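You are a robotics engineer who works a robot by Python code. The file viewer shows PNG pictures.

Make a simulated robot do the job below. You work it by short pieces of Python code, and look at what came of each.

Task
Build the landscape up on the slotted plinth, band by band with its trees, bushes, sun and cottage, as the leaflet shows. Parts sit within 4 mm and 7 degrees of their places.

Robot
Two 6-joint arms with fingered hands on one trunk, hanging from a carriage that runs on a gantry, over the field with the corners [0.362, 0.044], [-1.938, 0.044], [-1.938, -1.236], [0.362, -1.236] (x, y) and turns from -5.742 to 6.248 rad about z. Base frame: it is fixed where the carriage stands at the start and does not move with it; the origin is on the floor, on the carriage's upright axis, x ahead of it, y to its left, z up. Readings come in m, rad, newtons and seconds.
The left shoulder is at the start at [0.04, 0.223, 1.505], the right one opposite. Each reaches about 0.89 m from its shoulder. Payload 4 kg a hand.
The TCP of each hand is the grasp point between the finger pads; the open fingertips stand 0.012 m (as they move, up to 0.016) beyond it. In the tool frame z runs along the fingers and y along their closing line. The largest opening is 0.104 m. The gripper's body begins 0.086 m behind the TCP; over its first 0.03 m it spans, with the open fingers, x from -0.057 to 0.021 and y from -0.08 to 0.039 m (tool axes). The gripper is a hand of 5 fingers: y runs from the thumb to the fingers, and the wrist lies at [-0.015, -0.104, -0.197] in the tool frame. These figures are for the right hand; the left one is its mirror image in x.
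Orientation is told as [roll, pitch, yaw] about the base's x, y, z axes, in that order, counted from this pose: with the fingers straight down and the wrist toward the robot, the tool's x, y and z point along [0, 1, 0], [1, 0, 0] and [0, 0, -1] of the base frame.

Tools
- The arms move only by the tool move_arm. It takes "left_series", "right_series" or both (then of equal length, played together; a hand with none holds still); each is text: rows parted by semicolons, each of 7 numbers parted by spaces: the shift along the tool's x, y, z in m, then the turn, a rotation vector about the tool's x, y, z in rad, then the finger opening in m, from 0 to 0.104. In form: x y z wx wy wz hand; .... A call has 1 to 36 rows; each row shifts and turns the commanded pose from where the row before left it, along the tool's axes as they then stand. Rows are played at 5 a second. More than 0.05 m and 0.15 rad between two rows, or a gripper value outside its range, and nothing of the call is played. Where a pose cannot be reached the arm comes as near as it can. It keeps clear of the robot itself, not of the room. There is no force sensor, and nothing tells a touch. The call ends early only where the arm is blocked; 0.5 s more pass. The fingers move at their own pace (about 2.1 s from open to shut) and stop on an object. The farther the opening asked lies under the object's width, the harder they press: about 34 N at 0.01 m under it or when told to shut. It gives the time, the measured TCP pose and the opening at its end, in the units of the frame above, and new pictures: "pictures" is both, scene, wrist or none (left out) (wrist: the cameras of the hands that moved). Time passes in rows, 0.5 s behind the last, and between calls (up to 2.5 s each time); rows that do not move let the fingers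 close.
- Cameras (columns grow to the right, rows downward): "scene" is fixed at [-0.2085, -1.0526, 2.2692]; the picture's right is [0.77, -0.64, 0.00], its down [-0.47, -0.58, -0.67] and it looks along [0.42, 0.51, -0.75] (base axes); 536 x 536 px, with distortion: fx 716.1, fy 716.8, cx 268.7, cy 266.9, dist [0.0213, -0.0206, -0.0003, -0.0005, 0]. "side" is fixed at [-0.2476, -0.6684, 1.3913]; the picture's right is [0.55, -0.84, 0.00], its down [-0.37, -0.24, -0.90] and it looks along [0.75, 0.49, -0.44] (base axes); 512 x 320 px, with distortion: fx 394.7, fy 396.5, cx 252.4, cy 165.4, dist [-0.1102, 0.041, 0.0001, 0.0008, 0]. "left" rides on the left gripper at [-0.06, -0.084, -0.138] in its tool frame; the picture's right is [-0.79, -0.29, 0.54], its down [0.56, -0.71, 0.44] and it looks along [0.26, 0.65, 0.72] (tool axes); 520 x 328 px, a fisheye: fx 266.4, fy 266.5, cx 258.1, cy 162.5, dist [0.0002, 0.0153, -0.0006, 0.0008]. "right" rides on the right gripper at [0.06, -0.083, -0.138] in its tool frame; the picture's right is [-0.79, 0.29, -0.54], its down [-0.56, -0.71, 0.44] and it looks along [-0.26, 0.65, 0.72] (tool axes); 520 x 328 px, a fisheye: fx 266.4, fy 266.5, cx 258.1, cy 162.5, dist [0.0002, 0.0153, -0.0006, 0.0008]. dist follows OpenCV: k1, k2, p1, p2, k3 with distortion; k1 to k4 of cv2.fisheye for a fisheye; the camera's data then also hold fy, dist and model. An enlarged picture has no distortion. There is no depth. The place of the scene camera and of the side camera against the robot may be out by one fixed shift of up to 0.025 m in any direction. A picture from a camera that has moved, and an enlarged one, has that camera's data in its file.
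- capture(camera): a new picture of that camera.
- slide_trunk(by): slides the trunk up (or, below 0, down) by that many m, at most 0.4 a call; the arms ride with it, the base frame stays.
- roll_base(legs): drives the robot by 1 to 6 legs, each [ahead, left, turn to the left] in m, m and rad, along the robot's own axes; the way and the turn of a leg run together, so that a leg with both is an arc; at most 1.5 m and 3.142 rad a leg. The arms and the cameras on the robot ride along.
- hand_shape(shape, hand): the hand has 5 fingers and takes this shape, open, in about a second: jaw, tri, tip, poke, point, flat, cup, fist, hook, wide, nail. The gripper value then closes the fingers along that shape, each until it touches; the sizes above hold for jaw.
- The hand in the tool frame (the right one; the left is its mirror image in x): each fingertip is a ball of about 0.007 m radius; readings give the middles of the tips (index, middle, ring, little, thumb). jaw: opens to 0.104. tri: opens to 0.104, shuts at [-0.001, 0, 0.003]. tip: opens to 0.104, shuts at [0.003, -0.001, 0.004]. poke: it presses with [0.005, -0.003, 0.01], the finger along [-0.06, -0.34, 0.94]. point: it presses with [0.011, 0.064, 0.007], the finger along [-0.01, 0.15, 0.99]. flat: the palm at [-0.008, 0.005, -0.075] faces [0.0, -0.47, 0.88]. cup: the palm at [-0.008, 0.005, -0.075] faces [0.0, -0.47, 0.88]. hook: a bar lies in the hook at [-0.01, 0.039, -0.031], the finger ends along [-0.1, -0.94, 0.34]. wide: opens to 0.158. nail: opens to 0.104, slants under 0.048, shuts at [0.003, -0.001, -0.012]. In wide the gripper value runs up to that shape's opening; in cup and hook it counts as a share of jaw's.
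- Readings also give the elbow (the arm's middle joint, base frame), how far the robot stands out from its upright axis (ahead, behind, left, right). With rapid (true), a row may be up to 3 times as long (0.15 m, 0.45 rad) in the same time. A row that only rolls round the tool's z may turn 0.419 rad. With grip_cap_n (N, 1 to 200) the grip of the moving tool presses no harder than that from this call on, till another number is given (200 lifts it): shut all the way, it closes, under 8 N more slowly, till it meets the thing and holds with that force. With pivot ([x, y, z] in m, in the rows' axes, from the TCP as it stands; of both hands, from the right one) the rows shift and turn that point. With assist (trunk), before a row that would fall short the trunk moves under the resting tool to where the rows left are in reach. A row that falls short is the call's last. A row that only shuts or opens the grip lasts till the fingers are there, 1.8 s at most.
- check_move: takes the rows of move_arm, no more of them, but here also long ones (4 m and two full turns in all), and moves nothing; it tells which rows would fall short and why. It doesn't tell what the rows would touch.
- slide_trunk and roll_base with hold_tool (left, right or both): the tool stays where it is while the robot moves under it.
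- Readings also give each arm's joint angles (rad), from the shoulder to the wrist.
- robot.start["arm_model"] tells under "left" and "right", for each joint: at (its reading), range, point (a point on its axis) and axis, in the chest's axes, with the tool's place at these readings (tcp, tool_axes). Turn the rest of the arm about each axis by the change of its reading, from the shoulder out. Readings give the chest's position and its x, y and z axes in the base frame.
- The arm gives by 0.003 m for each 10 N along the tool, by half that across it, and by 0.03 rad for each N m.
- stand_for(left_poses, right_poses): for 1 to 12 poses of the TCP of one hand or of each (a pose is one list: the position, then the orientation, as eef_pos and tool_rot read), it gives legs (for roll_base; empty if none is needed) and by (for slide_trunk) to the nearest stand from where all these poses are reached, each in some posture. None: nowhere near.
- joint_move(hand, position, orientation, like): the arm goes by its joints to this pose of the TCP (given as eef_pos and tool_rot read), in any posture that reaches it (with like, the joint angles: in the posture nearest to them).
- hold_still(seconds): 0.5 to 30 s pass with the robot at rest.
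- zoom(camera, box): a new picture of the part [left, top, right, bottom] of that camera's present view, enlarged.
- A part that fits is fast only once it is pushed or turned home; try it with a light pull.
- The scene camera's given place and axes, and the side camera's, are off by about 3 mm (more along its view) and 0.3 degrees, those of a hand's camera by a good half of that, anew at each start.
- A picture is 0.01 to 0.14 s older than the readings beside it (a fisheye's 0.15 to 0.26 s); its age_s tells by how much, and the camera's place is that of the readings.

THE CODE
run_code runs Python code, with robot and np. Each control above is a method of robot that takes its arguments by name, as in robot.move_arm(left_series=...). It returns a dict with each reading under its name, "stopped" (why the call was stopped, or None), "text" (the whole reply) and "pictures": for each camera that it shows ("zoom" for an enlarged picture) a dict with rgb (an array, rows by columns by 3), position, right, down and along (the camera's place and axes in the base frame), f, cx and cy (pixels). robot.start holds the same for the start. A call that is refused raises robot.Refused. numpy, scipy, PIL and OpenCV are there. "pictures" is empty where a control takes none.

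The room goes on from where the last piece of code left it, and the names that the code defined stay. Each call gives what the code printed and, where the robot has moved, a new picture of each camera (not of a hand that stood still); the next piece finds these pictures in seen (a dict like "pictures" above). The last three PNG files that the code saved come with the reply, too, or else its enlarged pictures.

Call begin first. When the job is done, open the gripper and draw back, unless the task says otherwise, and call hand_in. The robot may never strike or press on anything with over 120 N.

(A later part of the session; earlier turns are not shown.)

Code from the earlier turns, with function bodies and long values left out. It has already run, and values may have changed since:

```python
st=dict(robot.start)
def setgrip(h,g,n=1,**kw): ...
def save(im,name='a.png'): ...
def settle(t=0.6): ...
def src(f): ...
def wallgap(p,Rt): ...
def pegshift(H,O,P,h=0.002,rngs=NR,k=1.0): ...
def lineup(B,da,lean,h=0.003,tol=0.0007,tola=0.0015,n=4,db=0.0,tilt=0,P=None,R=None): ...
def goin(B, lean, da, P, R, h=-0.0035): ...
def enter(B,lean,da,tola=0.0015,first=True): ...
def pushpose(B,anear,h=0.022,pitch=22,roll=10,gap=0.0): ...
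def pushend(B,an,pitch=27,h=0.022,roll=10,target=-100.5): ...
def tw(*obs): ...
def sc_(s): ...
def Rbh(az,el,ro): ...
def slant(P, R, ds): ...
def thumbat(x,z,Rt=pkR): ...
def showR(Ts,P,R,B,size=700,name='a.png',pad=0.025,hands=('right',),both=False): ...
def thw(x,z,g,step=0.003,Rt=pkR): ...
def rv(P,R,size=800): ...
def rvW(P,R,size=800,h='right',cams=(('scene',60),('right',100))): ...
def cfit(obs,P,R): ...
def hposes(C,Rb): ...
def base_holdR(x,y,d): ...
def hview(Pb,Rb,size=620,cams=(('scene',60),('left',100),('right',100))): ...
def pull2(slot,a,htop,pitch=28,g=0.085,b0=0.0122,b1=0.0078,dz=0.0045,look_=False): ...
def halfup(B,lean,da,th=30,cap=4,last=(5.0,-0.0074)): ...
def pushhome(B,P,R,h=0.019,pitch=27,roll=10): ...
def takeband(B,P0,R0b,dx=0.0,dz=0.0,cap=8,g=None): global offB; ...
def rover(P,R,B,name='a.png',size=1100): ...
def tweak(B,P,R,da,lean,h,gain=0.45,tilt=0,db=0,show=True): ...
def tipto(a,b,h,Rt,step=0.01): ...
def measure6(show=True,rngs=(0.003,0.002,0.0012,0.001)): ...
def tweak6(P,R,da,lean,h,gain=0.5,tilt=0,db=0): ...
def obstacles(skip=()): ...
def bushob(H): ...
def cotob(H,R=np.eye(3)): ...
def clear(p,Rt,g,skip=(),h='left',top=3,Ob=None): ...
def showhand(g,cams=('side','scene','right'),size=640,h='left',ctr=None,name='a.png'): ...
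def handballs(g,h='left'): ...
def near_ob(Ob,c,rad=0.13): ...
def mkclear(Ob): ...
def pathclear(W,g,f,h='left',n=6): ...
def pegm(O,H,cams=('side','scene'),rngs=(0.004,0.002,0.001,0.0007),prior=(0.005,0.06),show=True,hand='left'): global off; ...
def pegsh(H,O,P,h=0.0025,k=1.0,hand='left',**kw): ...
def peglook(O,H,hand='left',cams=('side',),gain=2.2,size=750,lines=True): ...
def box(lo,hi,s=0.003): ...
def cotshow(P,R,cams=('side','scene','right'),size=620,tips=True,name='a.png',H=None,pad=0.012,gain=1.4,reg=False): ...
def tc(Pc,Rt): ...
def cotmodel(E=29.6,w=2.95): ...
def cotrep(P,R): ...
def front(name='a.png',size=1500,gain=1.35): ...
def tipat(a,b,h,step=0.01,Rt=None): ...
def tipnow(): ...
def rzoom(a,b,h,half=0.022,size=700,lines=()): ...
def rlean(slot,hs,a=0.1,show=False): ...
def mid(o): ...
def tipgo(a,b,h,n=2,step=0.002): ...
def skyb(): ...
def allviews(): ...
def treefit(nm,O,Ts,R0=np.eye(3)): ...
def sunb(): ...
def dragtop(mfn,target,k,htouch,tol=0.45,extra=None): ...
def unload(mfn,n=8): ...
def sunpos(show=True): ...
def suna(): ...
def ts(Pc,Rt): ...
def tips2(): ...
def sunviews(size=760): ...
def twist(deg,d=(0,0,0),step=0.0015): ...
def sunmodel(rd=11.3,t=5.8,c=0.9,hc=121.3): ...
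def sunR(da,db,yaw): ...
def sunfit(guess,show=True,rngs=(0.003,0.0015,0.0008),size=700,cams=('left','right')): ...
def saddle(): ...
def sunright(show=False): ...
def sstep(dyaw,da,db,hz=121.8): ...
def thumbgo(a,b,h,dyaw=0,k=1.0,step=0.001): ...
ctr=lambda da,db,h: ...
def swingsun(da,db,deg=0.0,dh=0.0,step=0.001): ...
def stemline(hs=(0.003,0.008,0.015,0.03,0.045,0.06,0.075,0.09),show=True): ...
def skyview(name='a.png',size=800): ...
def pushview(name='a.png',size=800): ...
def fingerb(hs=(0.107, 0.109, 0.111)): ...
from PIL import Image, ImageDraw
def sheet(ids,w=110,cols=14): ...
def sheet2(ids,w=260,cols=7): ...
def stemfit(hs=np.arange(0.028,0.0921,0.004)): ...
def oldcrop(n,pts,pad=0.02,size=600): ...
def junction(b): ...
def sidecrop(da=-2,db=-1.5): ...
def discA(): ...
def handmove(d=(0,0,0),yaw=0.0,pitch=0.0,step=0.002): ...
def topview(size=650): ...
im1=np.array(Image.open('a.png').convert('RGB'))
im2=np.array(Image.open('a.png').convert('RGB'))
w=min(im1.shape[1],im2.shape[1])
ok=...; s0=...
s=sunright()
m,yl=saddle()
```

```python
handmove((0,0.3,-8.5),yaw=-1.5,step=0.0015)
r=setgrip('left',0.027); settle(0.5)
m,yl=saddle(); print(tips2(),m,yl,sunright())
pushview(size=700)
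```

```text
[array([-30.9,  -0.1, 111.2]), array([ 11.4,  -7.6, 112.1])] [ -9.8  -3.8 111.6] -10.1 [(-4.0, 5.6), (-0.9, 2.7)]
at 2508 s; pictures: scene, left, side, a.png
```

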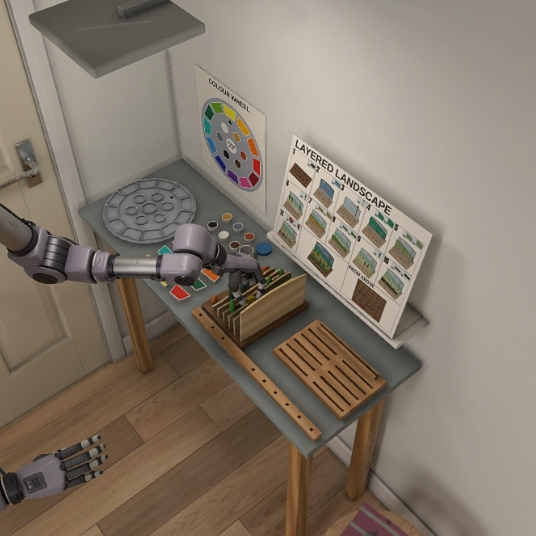

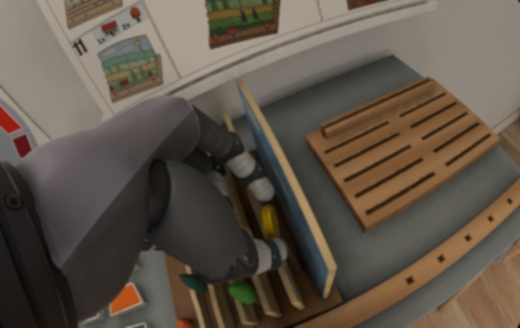

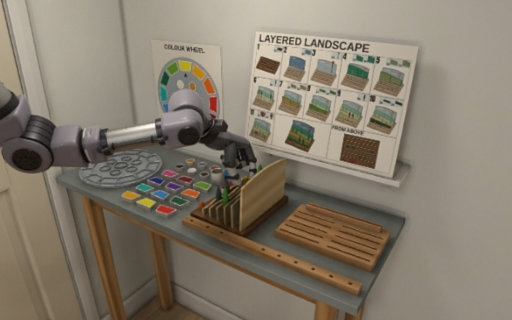

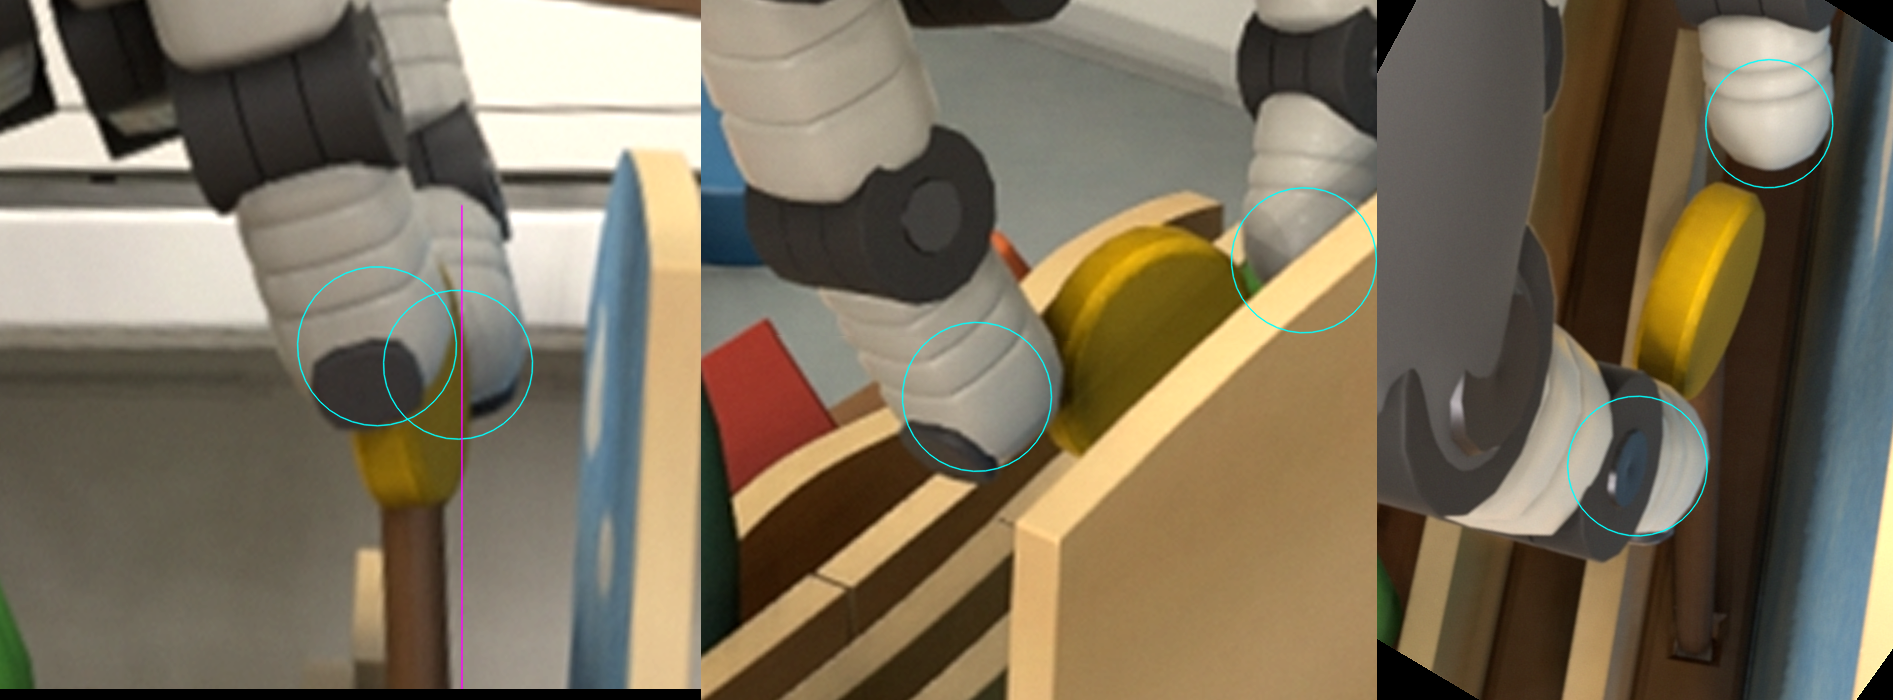

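```python
r=setgrip('left',0.0,grip_cap_n=1.5); settle(0.8)
f=stemfit(); print(tips2(),f,st['left_opening'],junction(f['disc']*0.9))
t=tips2(); sep=np.linalg.norm(t[0]-t[1]); print(sep)
if sep>32.5 and abs(f['disc']+5)<2:
    handmove((5.0,2.5,0),yaw=6.5,pitch=2.3,step=0.0008)
    f=stemfit(); print(tips2(),f,junction(f['disc']*0.9))
pushview(size=700)
```

```text
[array([-24.5,  -0. , 112.8]), array([  9. ,  -8.1, 112.4])] {'foot': np.float64(-0.49), 'disc': np.float64(-5.13), 'lean': np.float64(-4.65), 'n': 17} 0.0189 98.05
34.46766600743369
[array([-20.7,   1.3, 114.3]), array([ 12.2,  -1.9, 112.6])] {'foot': np.float64(-0.56), 'disc': np.float64(-3.44), 'lean': np.float64(-2.88), 'n': 17} 98.2
at 2512 s; pictures: scene, left, side, a.png
```

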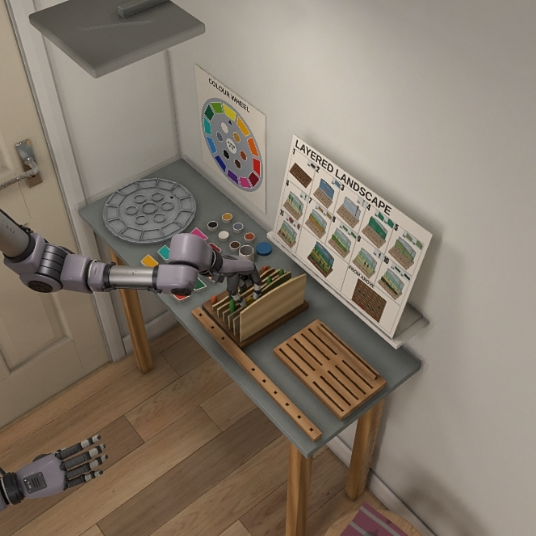

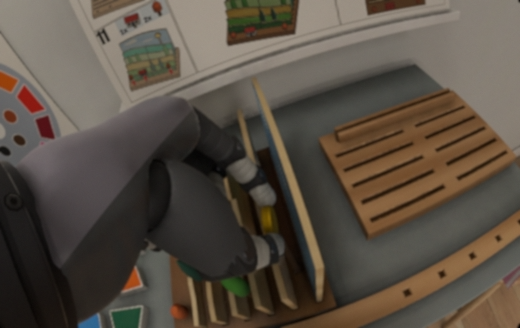

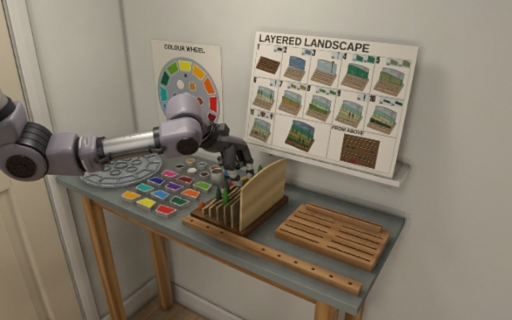

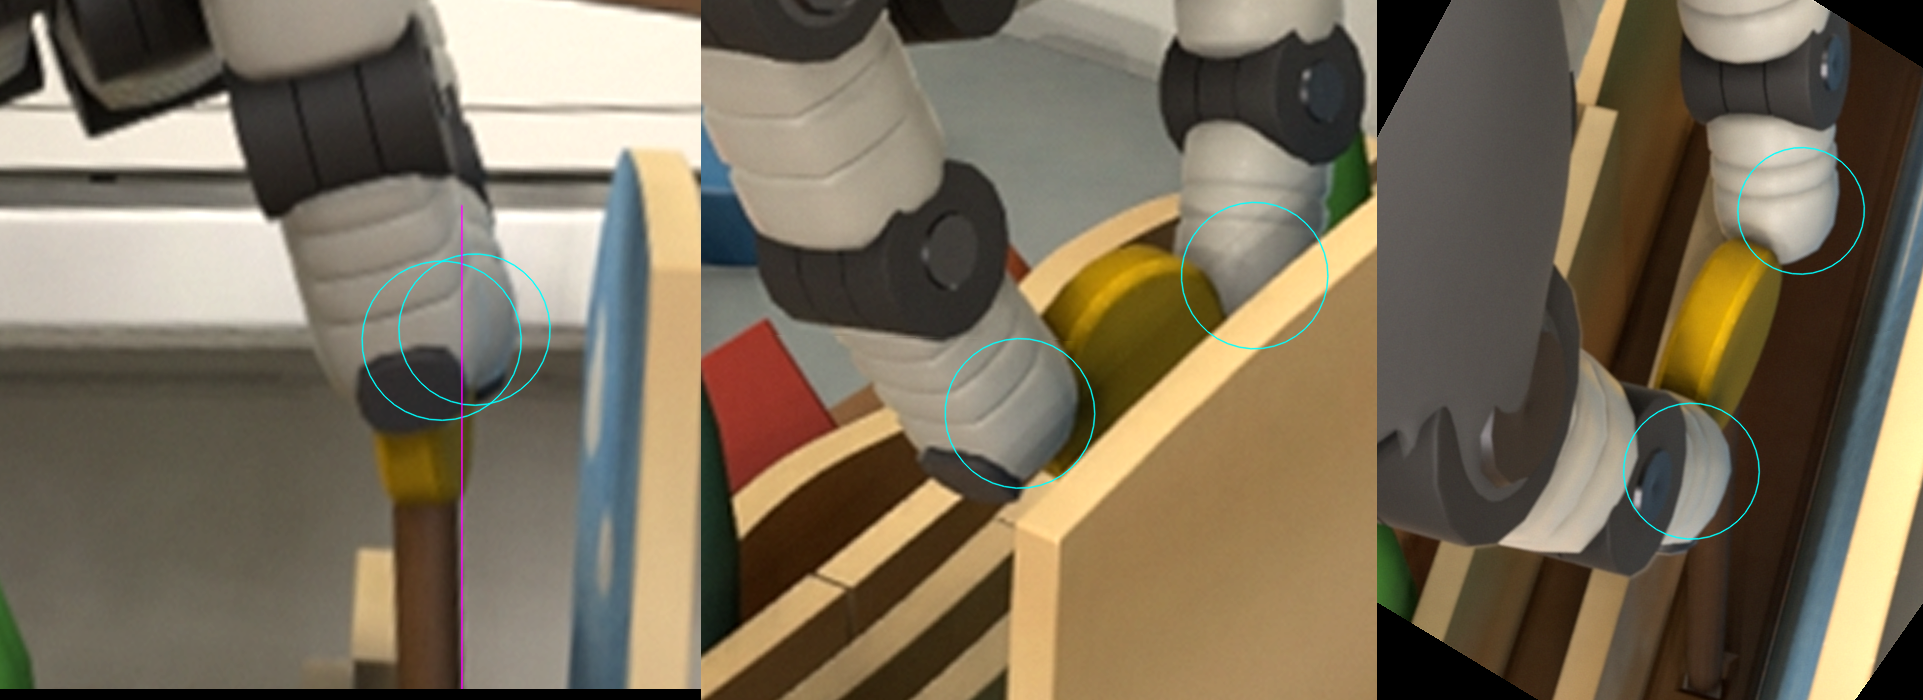

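```python
handmove((5.0,3.2,-0.3),yaw=7.5,pitch=2.3,step=0.0008)
f,s=discA(); print(tips2(),f,junction(f['disc']*0.9))
pushview(size=600); im1=np.array(Image.open('a.png').convert('RGB'))
handmove((5.8,5.2-f['disc'],-0.4),pitch=2.7,step=0.0007)
f=stemfit(); j=junction(f['disc']*0.9); print(tips2(),f,j,skyb())
if j>98.0:
    handmove((0,0,-(j-97.7)-0.3),step=0.0004); f=stemfit(); j=junction(f['disc']*0.9); print('planted',tips2(),f,j)
pushview(size=600); im2=np.array(Image.open('a.png').convert('RGB'))
w=min(im1.shape[1],im2.shape[1]); save(np.vstack([im1[:,:w],im2[:,:w]]))
```

```text
sun da,db,yaw (np.float64(-0.6), np.float64(-0.1), -2.6) h 109.1 [26, 10]
[array([-16.8,   1.8, 114.8]), array([ 16.2,   2.9, 111.8])] {'foot': np.float64(-0.55), 'disc': np.float64(0.01), 'lean': np.float64(0.56), 'n': 17} 98.1
[array([ -9.3,   6.9, 115.7]), array([ 23.5,   8.1, 111.1])] {'foot': np.float64(-0.84), 'disc': np.float64(5.19), 'lean': np.float64(6.04), 'n': 17} 97.65 5.8
at 2519 s; pictures: scene, left, side, a.png
```

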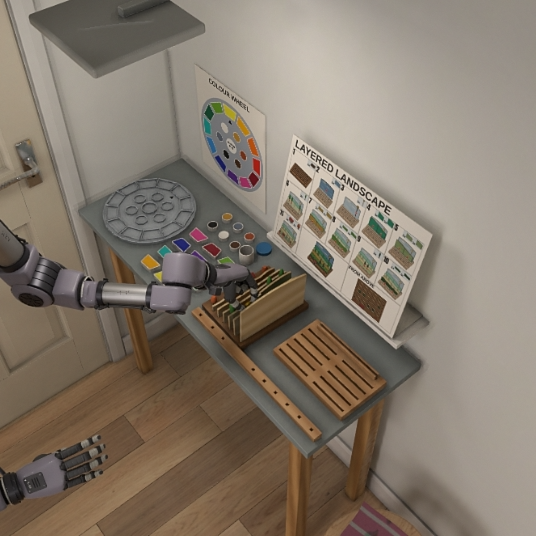

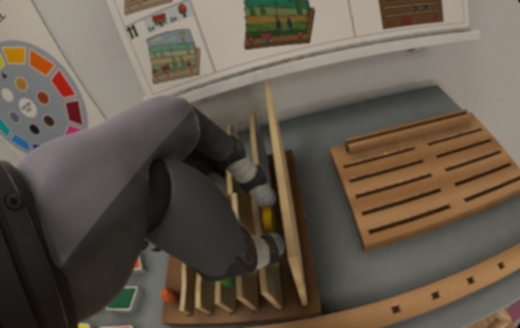

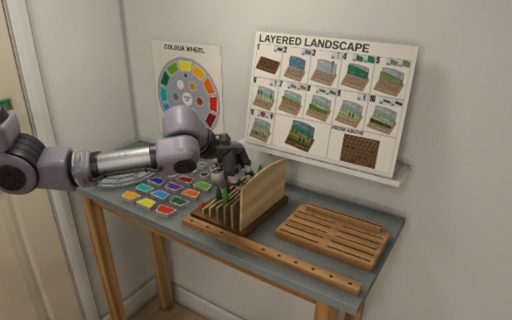

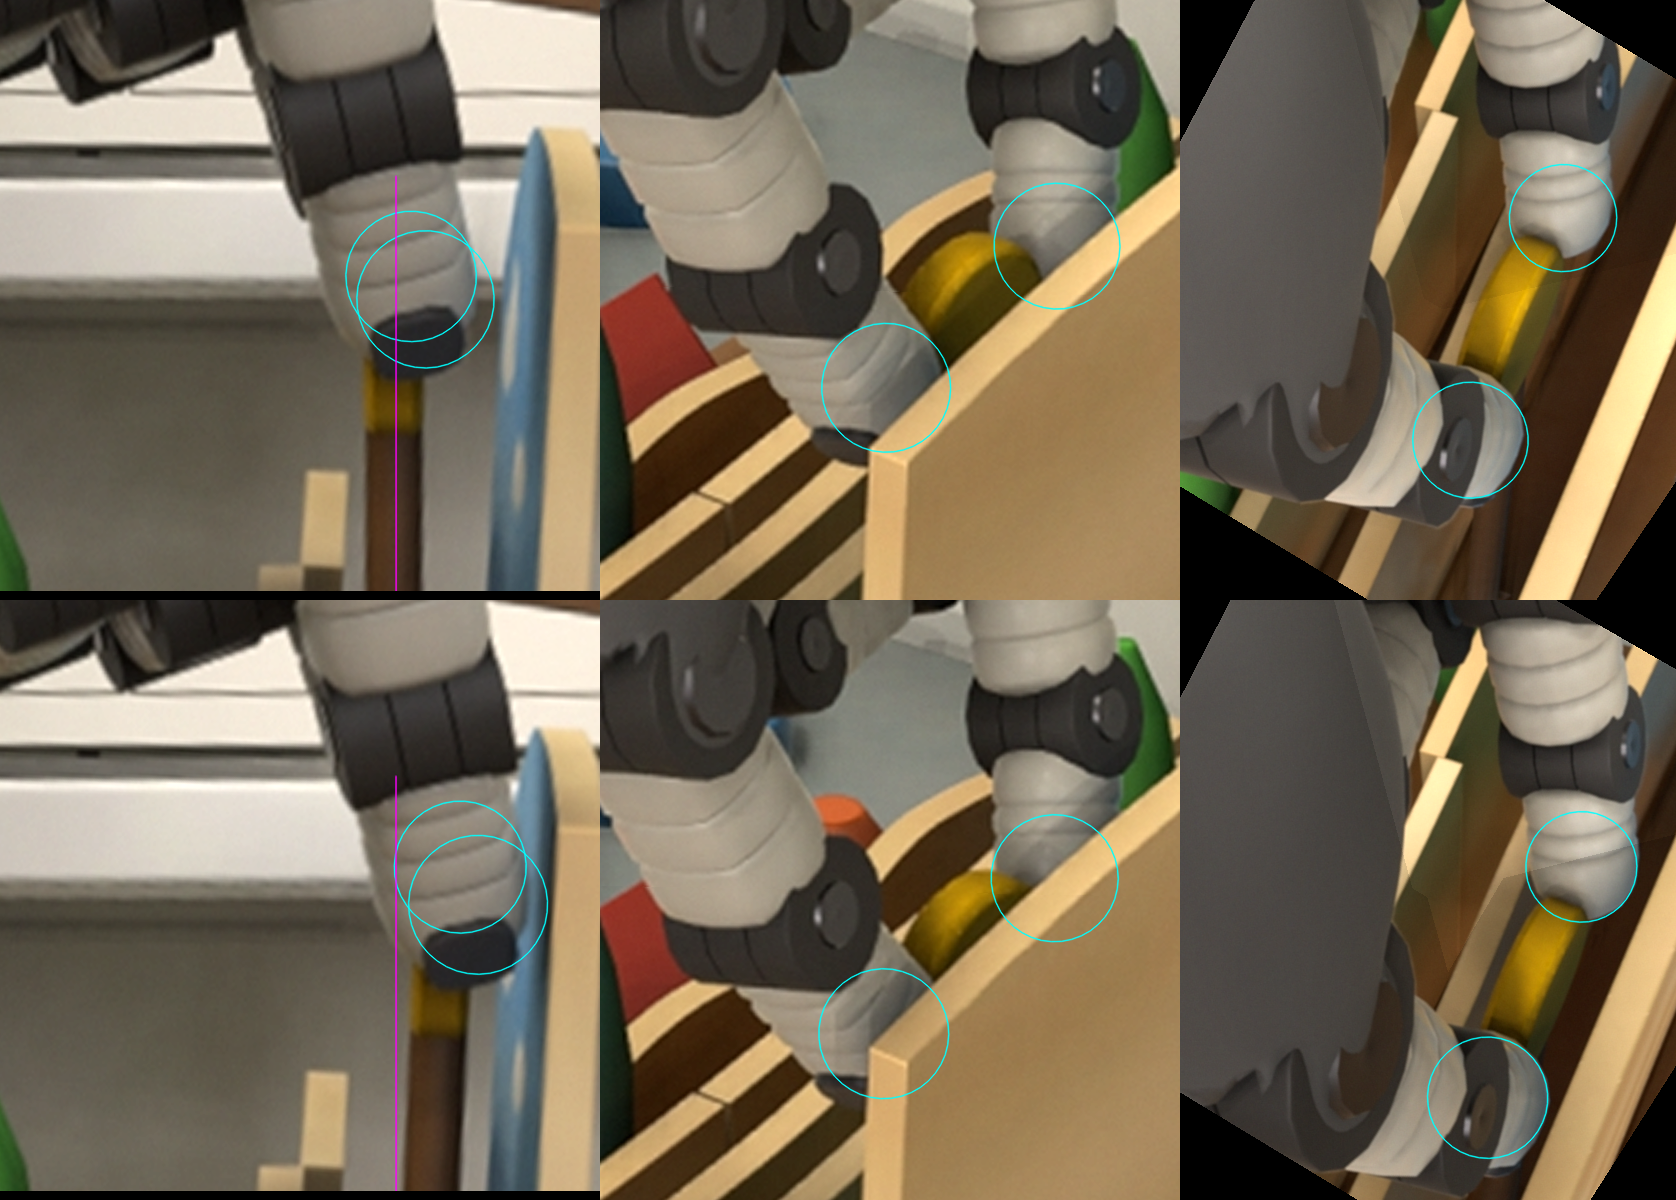

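```python
print(discA()); print(tips2(), skyb())
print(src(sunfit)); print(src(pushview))
pushview()
```

```text
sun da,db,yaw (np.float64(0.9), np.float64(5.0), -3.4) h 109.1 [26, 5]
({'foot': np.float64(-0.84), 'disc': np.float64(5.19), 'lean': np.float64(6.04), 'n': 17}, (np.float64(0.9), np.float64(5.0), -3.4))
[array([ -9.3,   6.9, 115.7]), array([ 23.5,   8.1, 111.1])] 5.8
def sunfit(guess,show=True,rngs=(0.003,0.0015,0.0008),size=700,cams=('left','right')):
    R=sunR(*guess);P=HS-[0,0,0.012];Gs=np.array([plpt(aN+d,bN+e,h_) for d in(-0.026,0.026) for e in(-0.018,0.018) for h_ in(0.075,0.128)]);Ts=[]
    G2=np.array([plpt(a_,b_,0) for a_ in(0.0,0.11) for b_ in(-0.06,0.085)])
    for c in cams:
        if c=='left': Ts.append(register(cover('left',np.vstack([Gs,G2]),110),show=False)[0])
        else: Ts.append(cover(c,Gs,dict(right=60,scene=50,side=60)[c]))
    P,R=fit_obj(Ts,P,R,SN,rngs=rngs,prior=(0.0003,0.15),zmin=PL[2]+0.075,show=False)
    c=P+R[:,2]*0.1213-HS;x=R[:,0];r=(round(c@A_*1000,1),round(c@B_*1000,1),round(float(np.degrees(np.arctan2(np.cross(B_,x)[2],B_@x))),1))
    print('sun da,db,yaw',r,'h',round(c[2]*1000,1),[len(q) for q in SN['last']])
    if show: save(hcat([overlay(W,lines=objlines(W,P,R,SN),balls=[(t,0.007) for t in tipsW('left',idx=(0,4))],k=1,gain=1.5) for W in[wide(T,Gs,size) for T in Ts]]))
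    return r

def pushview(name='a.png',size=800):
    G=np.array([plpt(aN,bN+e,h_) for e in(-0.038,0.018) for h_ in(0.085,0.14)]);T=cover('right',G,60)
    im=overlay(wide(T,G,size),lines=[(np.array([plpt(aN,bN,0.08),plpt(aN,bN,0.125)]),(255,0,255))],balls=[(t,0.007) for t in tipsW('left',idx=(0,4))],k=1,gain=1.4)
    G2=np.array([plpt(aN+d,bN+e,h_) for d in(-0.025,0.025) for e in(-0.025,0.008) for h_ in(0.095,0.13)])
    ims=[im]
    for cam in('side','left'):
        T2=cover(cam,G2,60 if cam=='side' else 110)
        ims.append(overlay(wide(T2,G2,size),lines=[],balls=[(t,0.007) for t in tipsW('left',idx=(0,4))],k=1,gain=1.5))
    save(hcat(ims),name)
at 2519 s; pictures: none, as the robot has not moved
```

```python
for g in (0,3,6):
    sunfit((g,5.2,-2),show=False,cams=('right','side'))
sunfit((5.5,5.2,-2),show=True,cams=('right','side','left'))
pushview('b.png')
```

```text
sun da,db,yaw (np.float64(1.8), np.float64(5.0), 1.7) h 109.2 [26, 4]
sun da,db,yaw (np.float64(6.0), np.float64(4.9), 1.8) h 108.9 [25, 6]
sun da,db,yaw (np.float64(6.1), np.float64(4.9), 1.9) h 109.0 [25, 4]
sun da,db,yaw (np.float64(6.7), np.float64(4.9), 0.6) h 108.9 [25, 7, 8]
at 2519 s; pictures: a.png
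```

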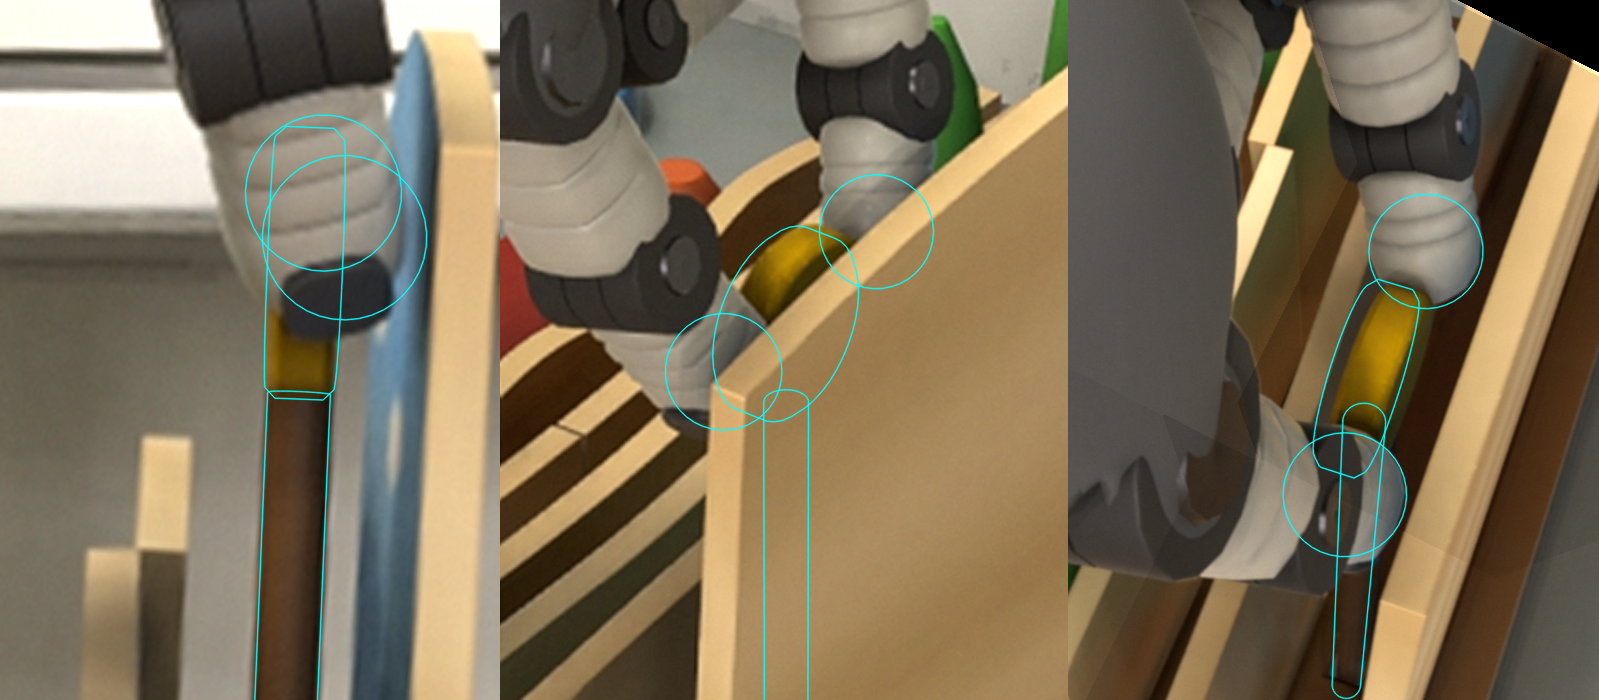

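```python
swingsun(-4.5,-4.1,dh=0.2)
f=stemfit();print(f,tips2(),junction(f['disc']*0.9))
for g in (0,2,4): sunfit((g,f['disc'],0),show=False,cams=('right','side'))
print(skyb())
pushview()
```

```text
{'foot': np.float64(-0.74), 'disc': np.float64(0.65), 'lean': np.float64(1.38), 'n': 17} [array([-16.3,   2.6, 115. ]), array([ 17.5,   3.7, 110.7])] 98.05
sun da,db,yaw (np.float64(0.4), np.float64(0.5), -2.7) h 109.1 [26, 10]
sun da,db,yaw (np.float64(6.7), np.float64(0.5), 0.1) h 109.0 [22, 11]
sun da,db,yaw (np.float64(6.7), np.float64(0.5), 2.1) h 109.1 [24, 11]
5.8
at 2521 s; pictures: scene, left, side
```

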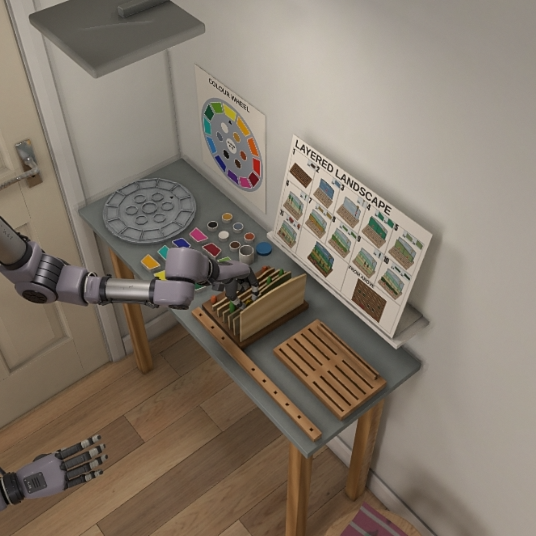

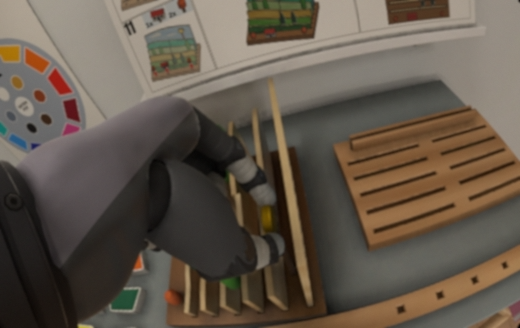

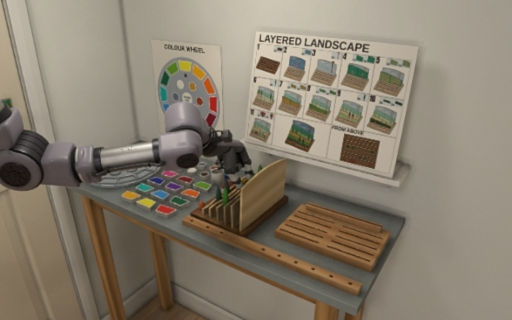

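View /workdir/runs/start0/a.png

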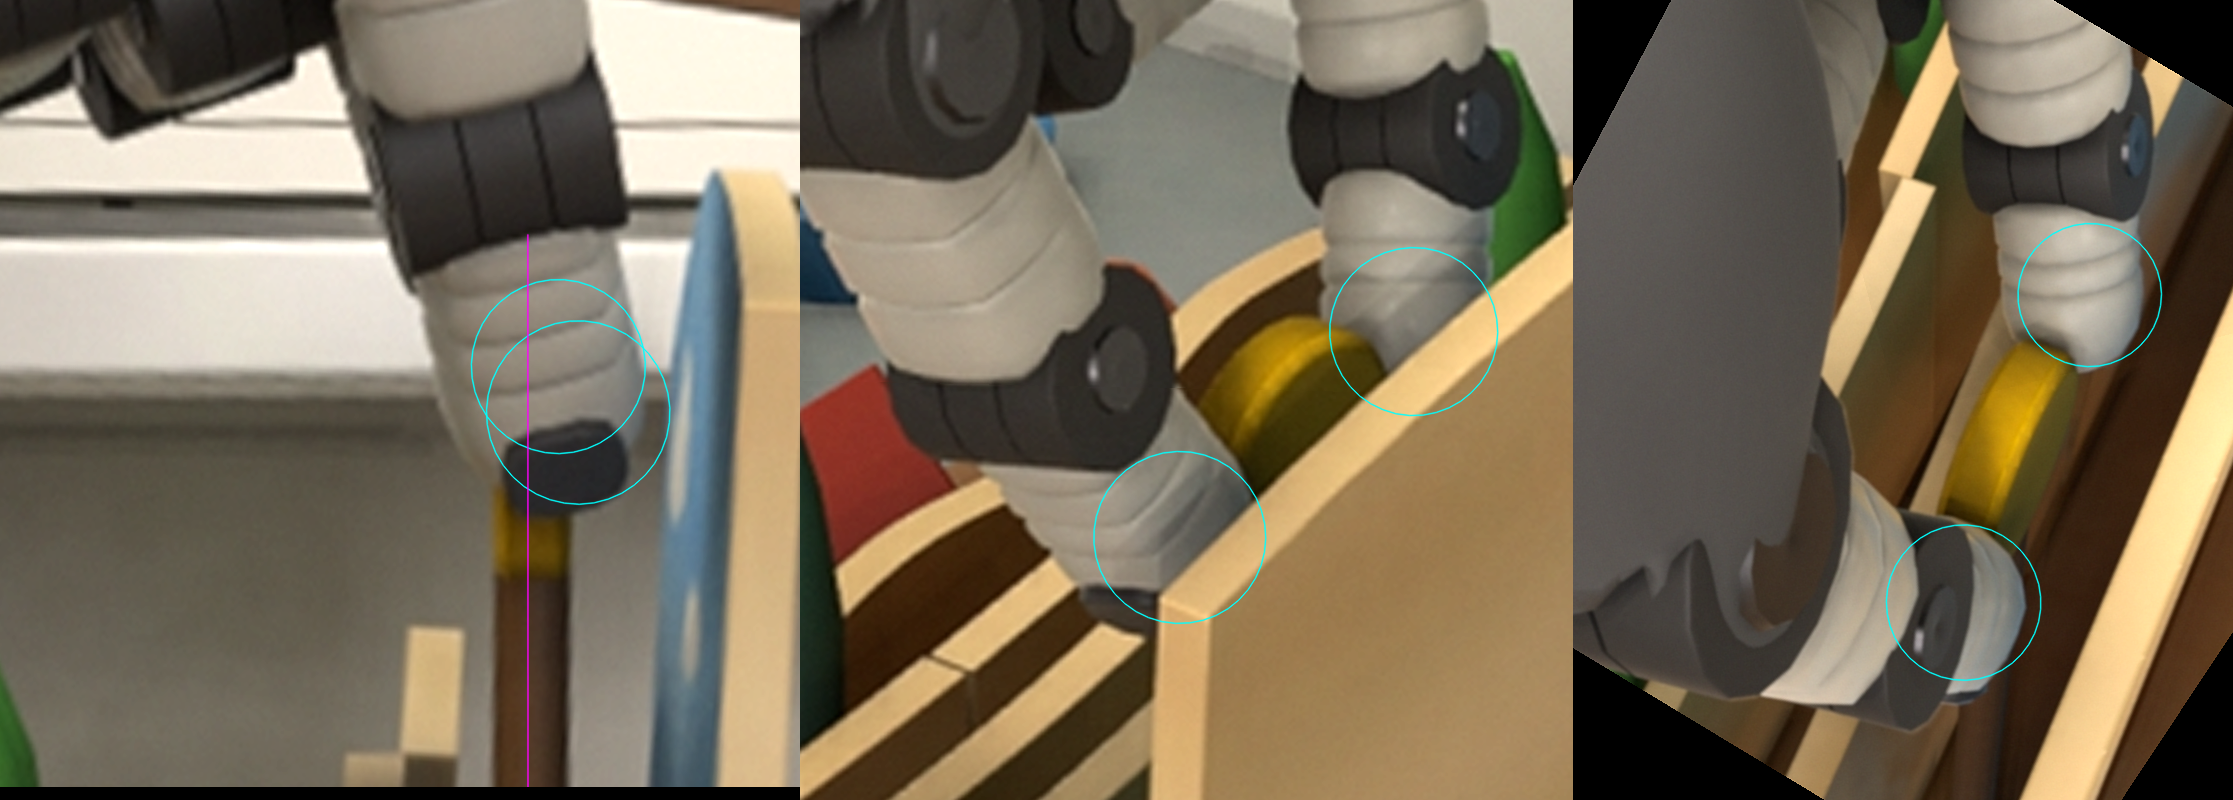

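```python
print(sunfit((0.3,0.65,-1),show=True,cams=('right','side','left')))
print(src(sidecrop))
```

```text
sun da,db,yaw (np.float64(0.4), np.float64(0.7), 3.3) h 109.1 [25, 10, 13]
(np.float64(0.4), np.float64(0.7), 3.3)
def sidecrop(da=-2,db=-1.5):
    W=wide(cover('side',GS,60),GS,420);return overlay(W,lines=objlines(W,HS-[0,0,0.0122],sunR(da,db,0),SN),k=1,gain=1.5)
at 2521 s; pictures: a.png
```

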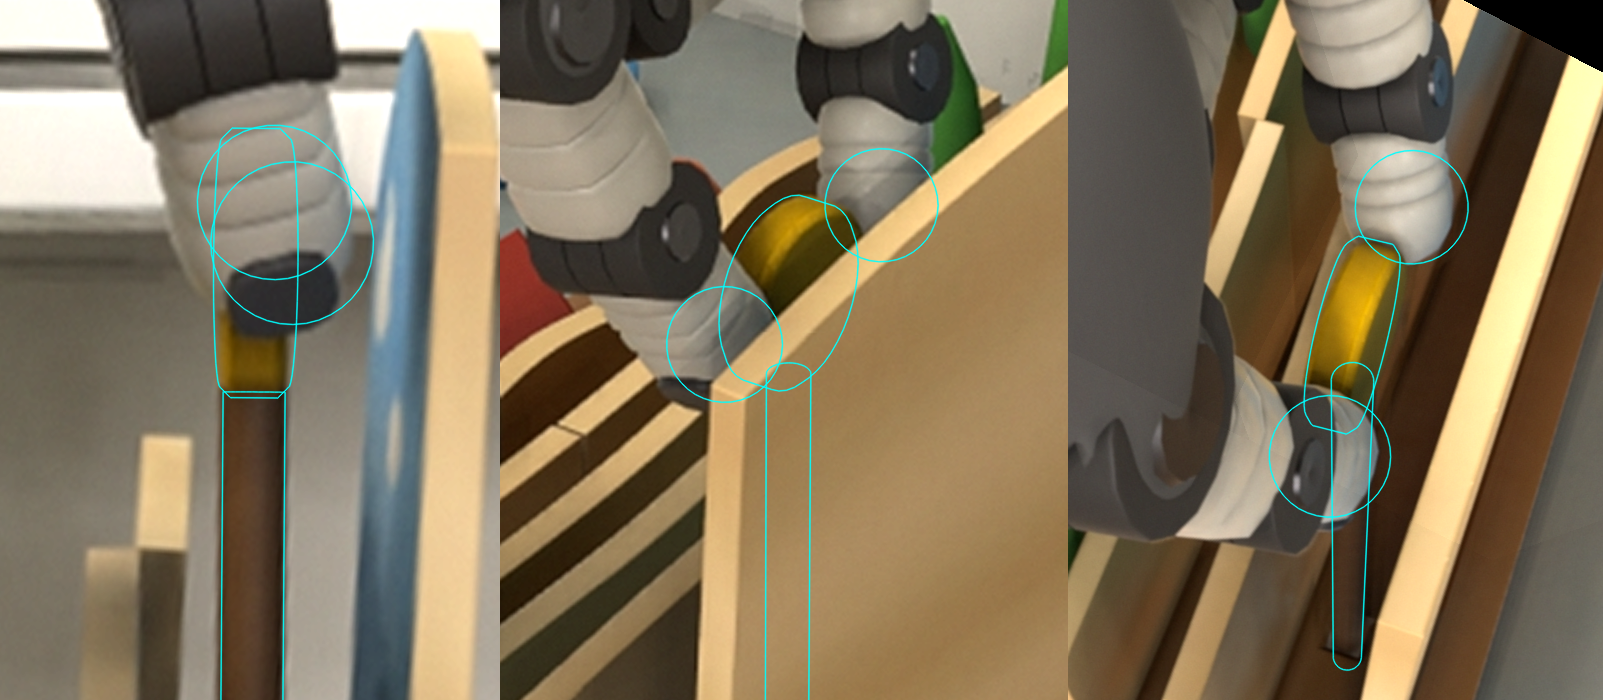

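```python
swingsun(-3.0,-3.4,dh=0.1)
f=stemfit();print(f,tips2(),junction(f['disc']*0.9))
print(sunfit((-3,f['disc'],0),show=True,cams=('right','side','left')))
print(sunfit((-3,f['disc'],0),show=False,cams=('right','side')))
```

```text
{'foot': np.float64(-0.57), 'disc': np.float64(-3.11), 'lean': np.float64(-2.54), 'n': 17} [array([-19.4,  -0.6, 113. ]), array([ 14.5,   0.5, 109.7])] 98.15
sun da,db,yaw (np.float64(-3.6), np.float64(-3.0), 3.7) h 108.9 [23, 12, 11]
(np.float64(-3.6), np.float64(-3.0), 3.7)
sun da,db,yaw (np.float64(-3.0), np.float64(-3.2), -2.5) h 109.1 [26, 13]
(np.float64(-3.0), np.float64(-3.2), -2.5)
at 2523 s; pictures: scene, left, side, a.png
```

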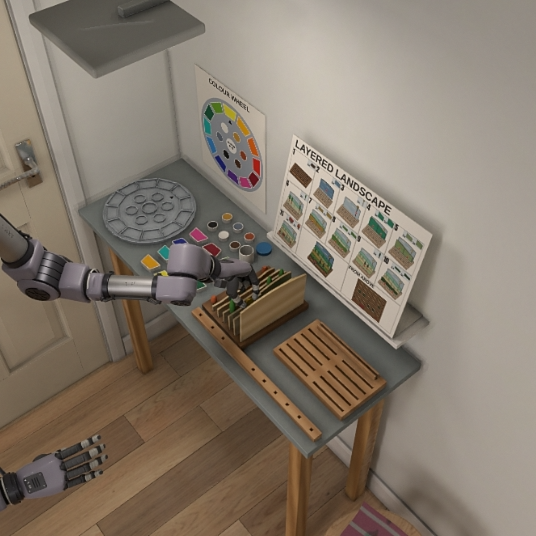

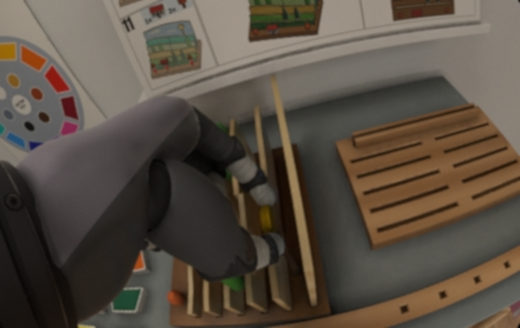

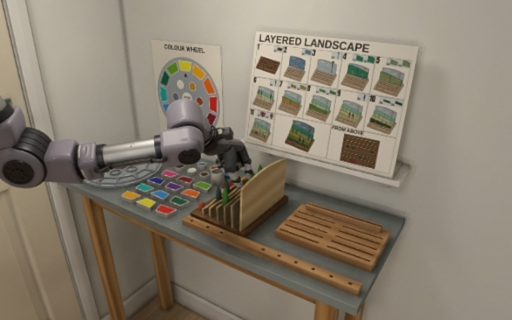

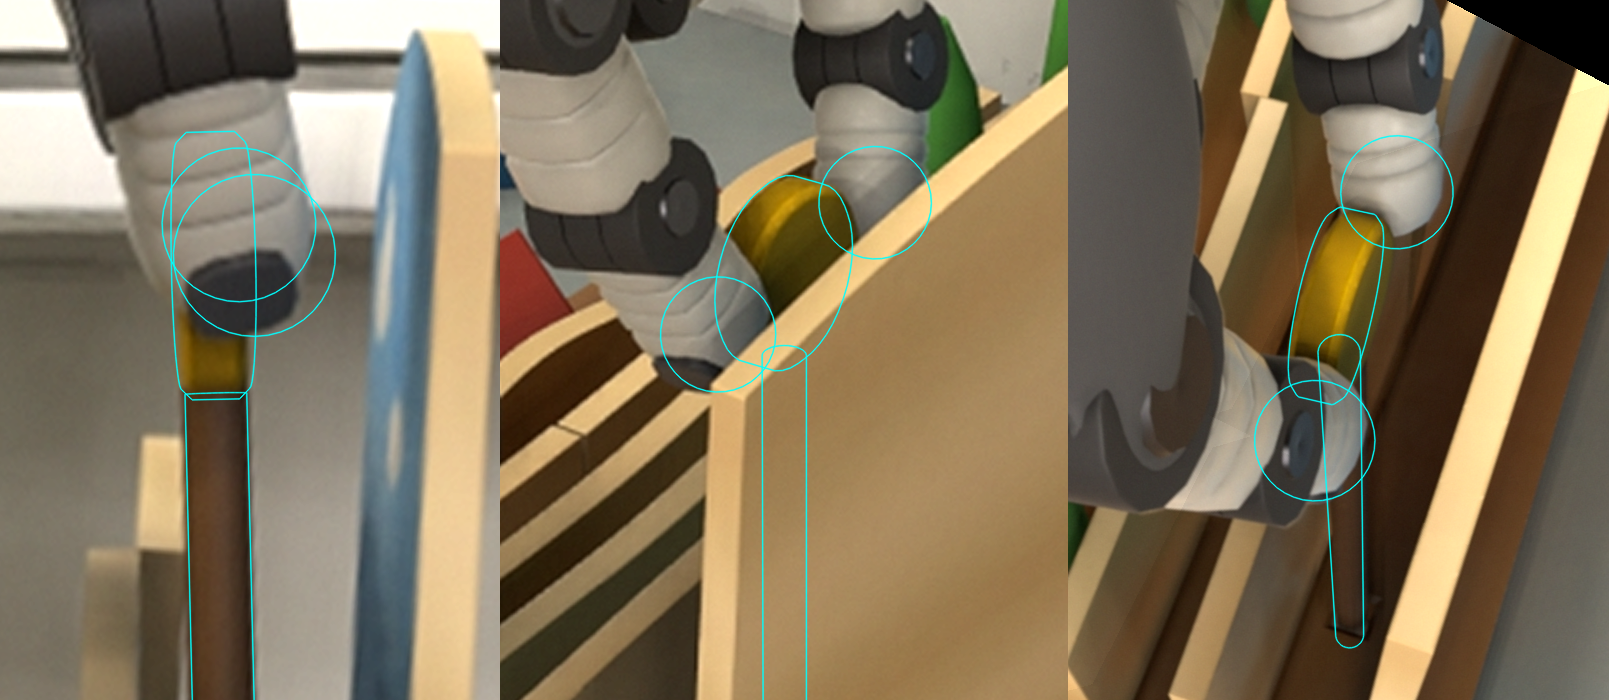

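```python
for g in (0.0255,0.030,0.036):
    setgrip('left',g);settle(1.0)
    f=stemfit();print(g,f,tips2())
print(sunfit((-3,f['disc'],0),show=True,cams=('right','side','left')))
print(sunfit((-3,f['disc'],0),show=False,cams=('right','side')))
```

```text
0.0255 {'foot': np.float64(-0.57), 'disc': np.float64(-2.95), 'lean': np.float64(-2.37), 'n': 17} [array([-22.8,  -1.9, 110.9]), array([ 17.6,  -0.1, 109.6])]
0.03 {'foot': np.float64(-0.58), 'disc': np.float64(-2.94), 'lean': np.float64(-2.35), 'n': 17} [array([-25.1,  -1.8, 111.9]), array([ 19.8,  -1. , 108.7])]
0.036 {'foot': np.float64(-0.57), 'disc': np.float64(-2.95), 'lean': np.float64(-2.37), 'n': 17} [array([-27.7,  -1.2, 111.9]), array([ 22.3,   1.2, 108.9])]
sun da,db,yaw (np.float64(-3.8), np.float64(-2.9), 3.9) h 109.0 [24, 15, 15]
(np.float64(-3.8), np.float64(-2.9), 3.9)
sun da,db,yaw (np.float64(-3.9), np.float64(-3.0), 2.8) h 108.9 [27, 16]
(np.float64(-3.9), np.float64(-3.0), 2.8)
at 2529 s; pictures: scene, left, side, a.png
```

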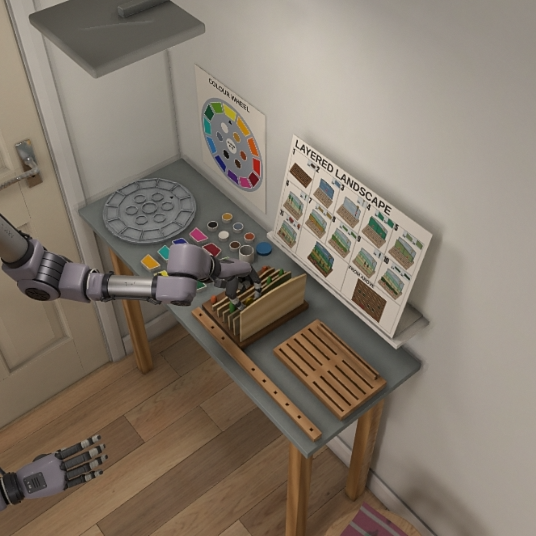

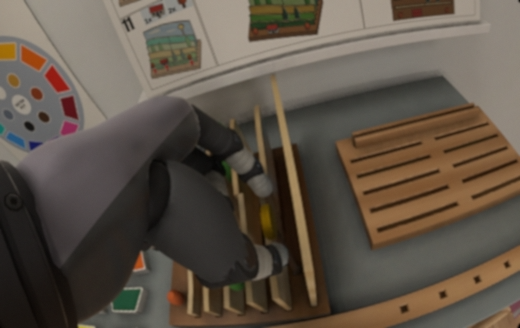

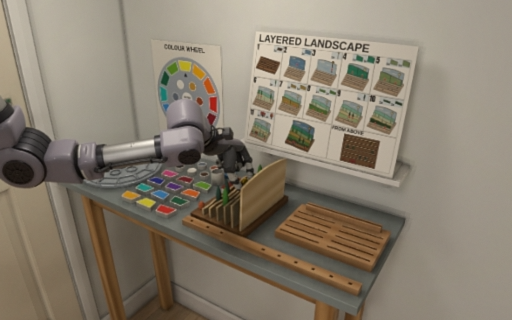

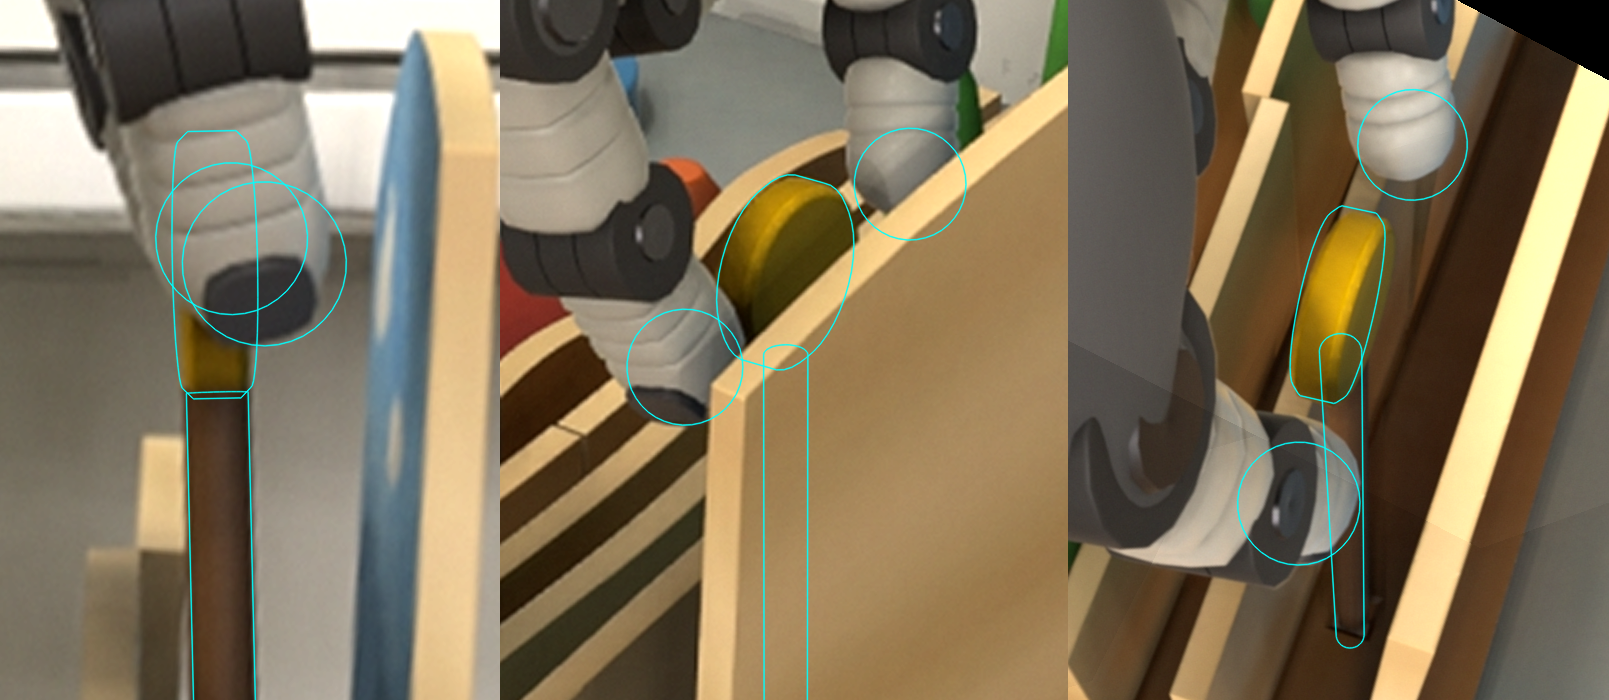

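```python
handmove((0,0,12),step=0.0015)
print(stemfit(),tips2())
handmove((0,0,23),step=0.003)
settle(2.0)
f=stemfit();print(f,tips2(),skyb(),sunright())
print(sunfit((-3.5,f['disc'],0),show=True,cams=('right','side','left')))
print(sunfit((-3.5,f['disc'],0),show=False,cams=('right','side')))
```

```text
{'foot': np.float64(-0.57), 'disc': np.float64(-2.96), 'lean': np.float64(-2.38), 'n': 17} [array([-27.3,  -0.8, 126.9]), array([ 22.6,   1.7, 123.9])]
{'foot': np.float64(-0.58), 'disc': np.float64(-2.94), 'lean': np.float64(-2.36), 'n': 17} [array([-28.7,  -2.3, 147.8]), array([ 21.2,   0.1, 144.8])] 6.0 [(-2.6, 5.7), (-3.2, 6.5)]
sun da,db,yaw (np.float64(-3.2), np.float64(-2.9), -1.6) h 108.8 [46, 19, 7]
(np.float64(-3.2), np.float64(-2.9), -1.6)
sun da,db,yaw (np.float64(-3.4), np.float64(-3.0), -1.5) h 108.9 [46, 19]
(np.float64(-3.4), np.float64(-3.0), -1.5)
at 2536 s; pictures: scene, left, side, a.png
```

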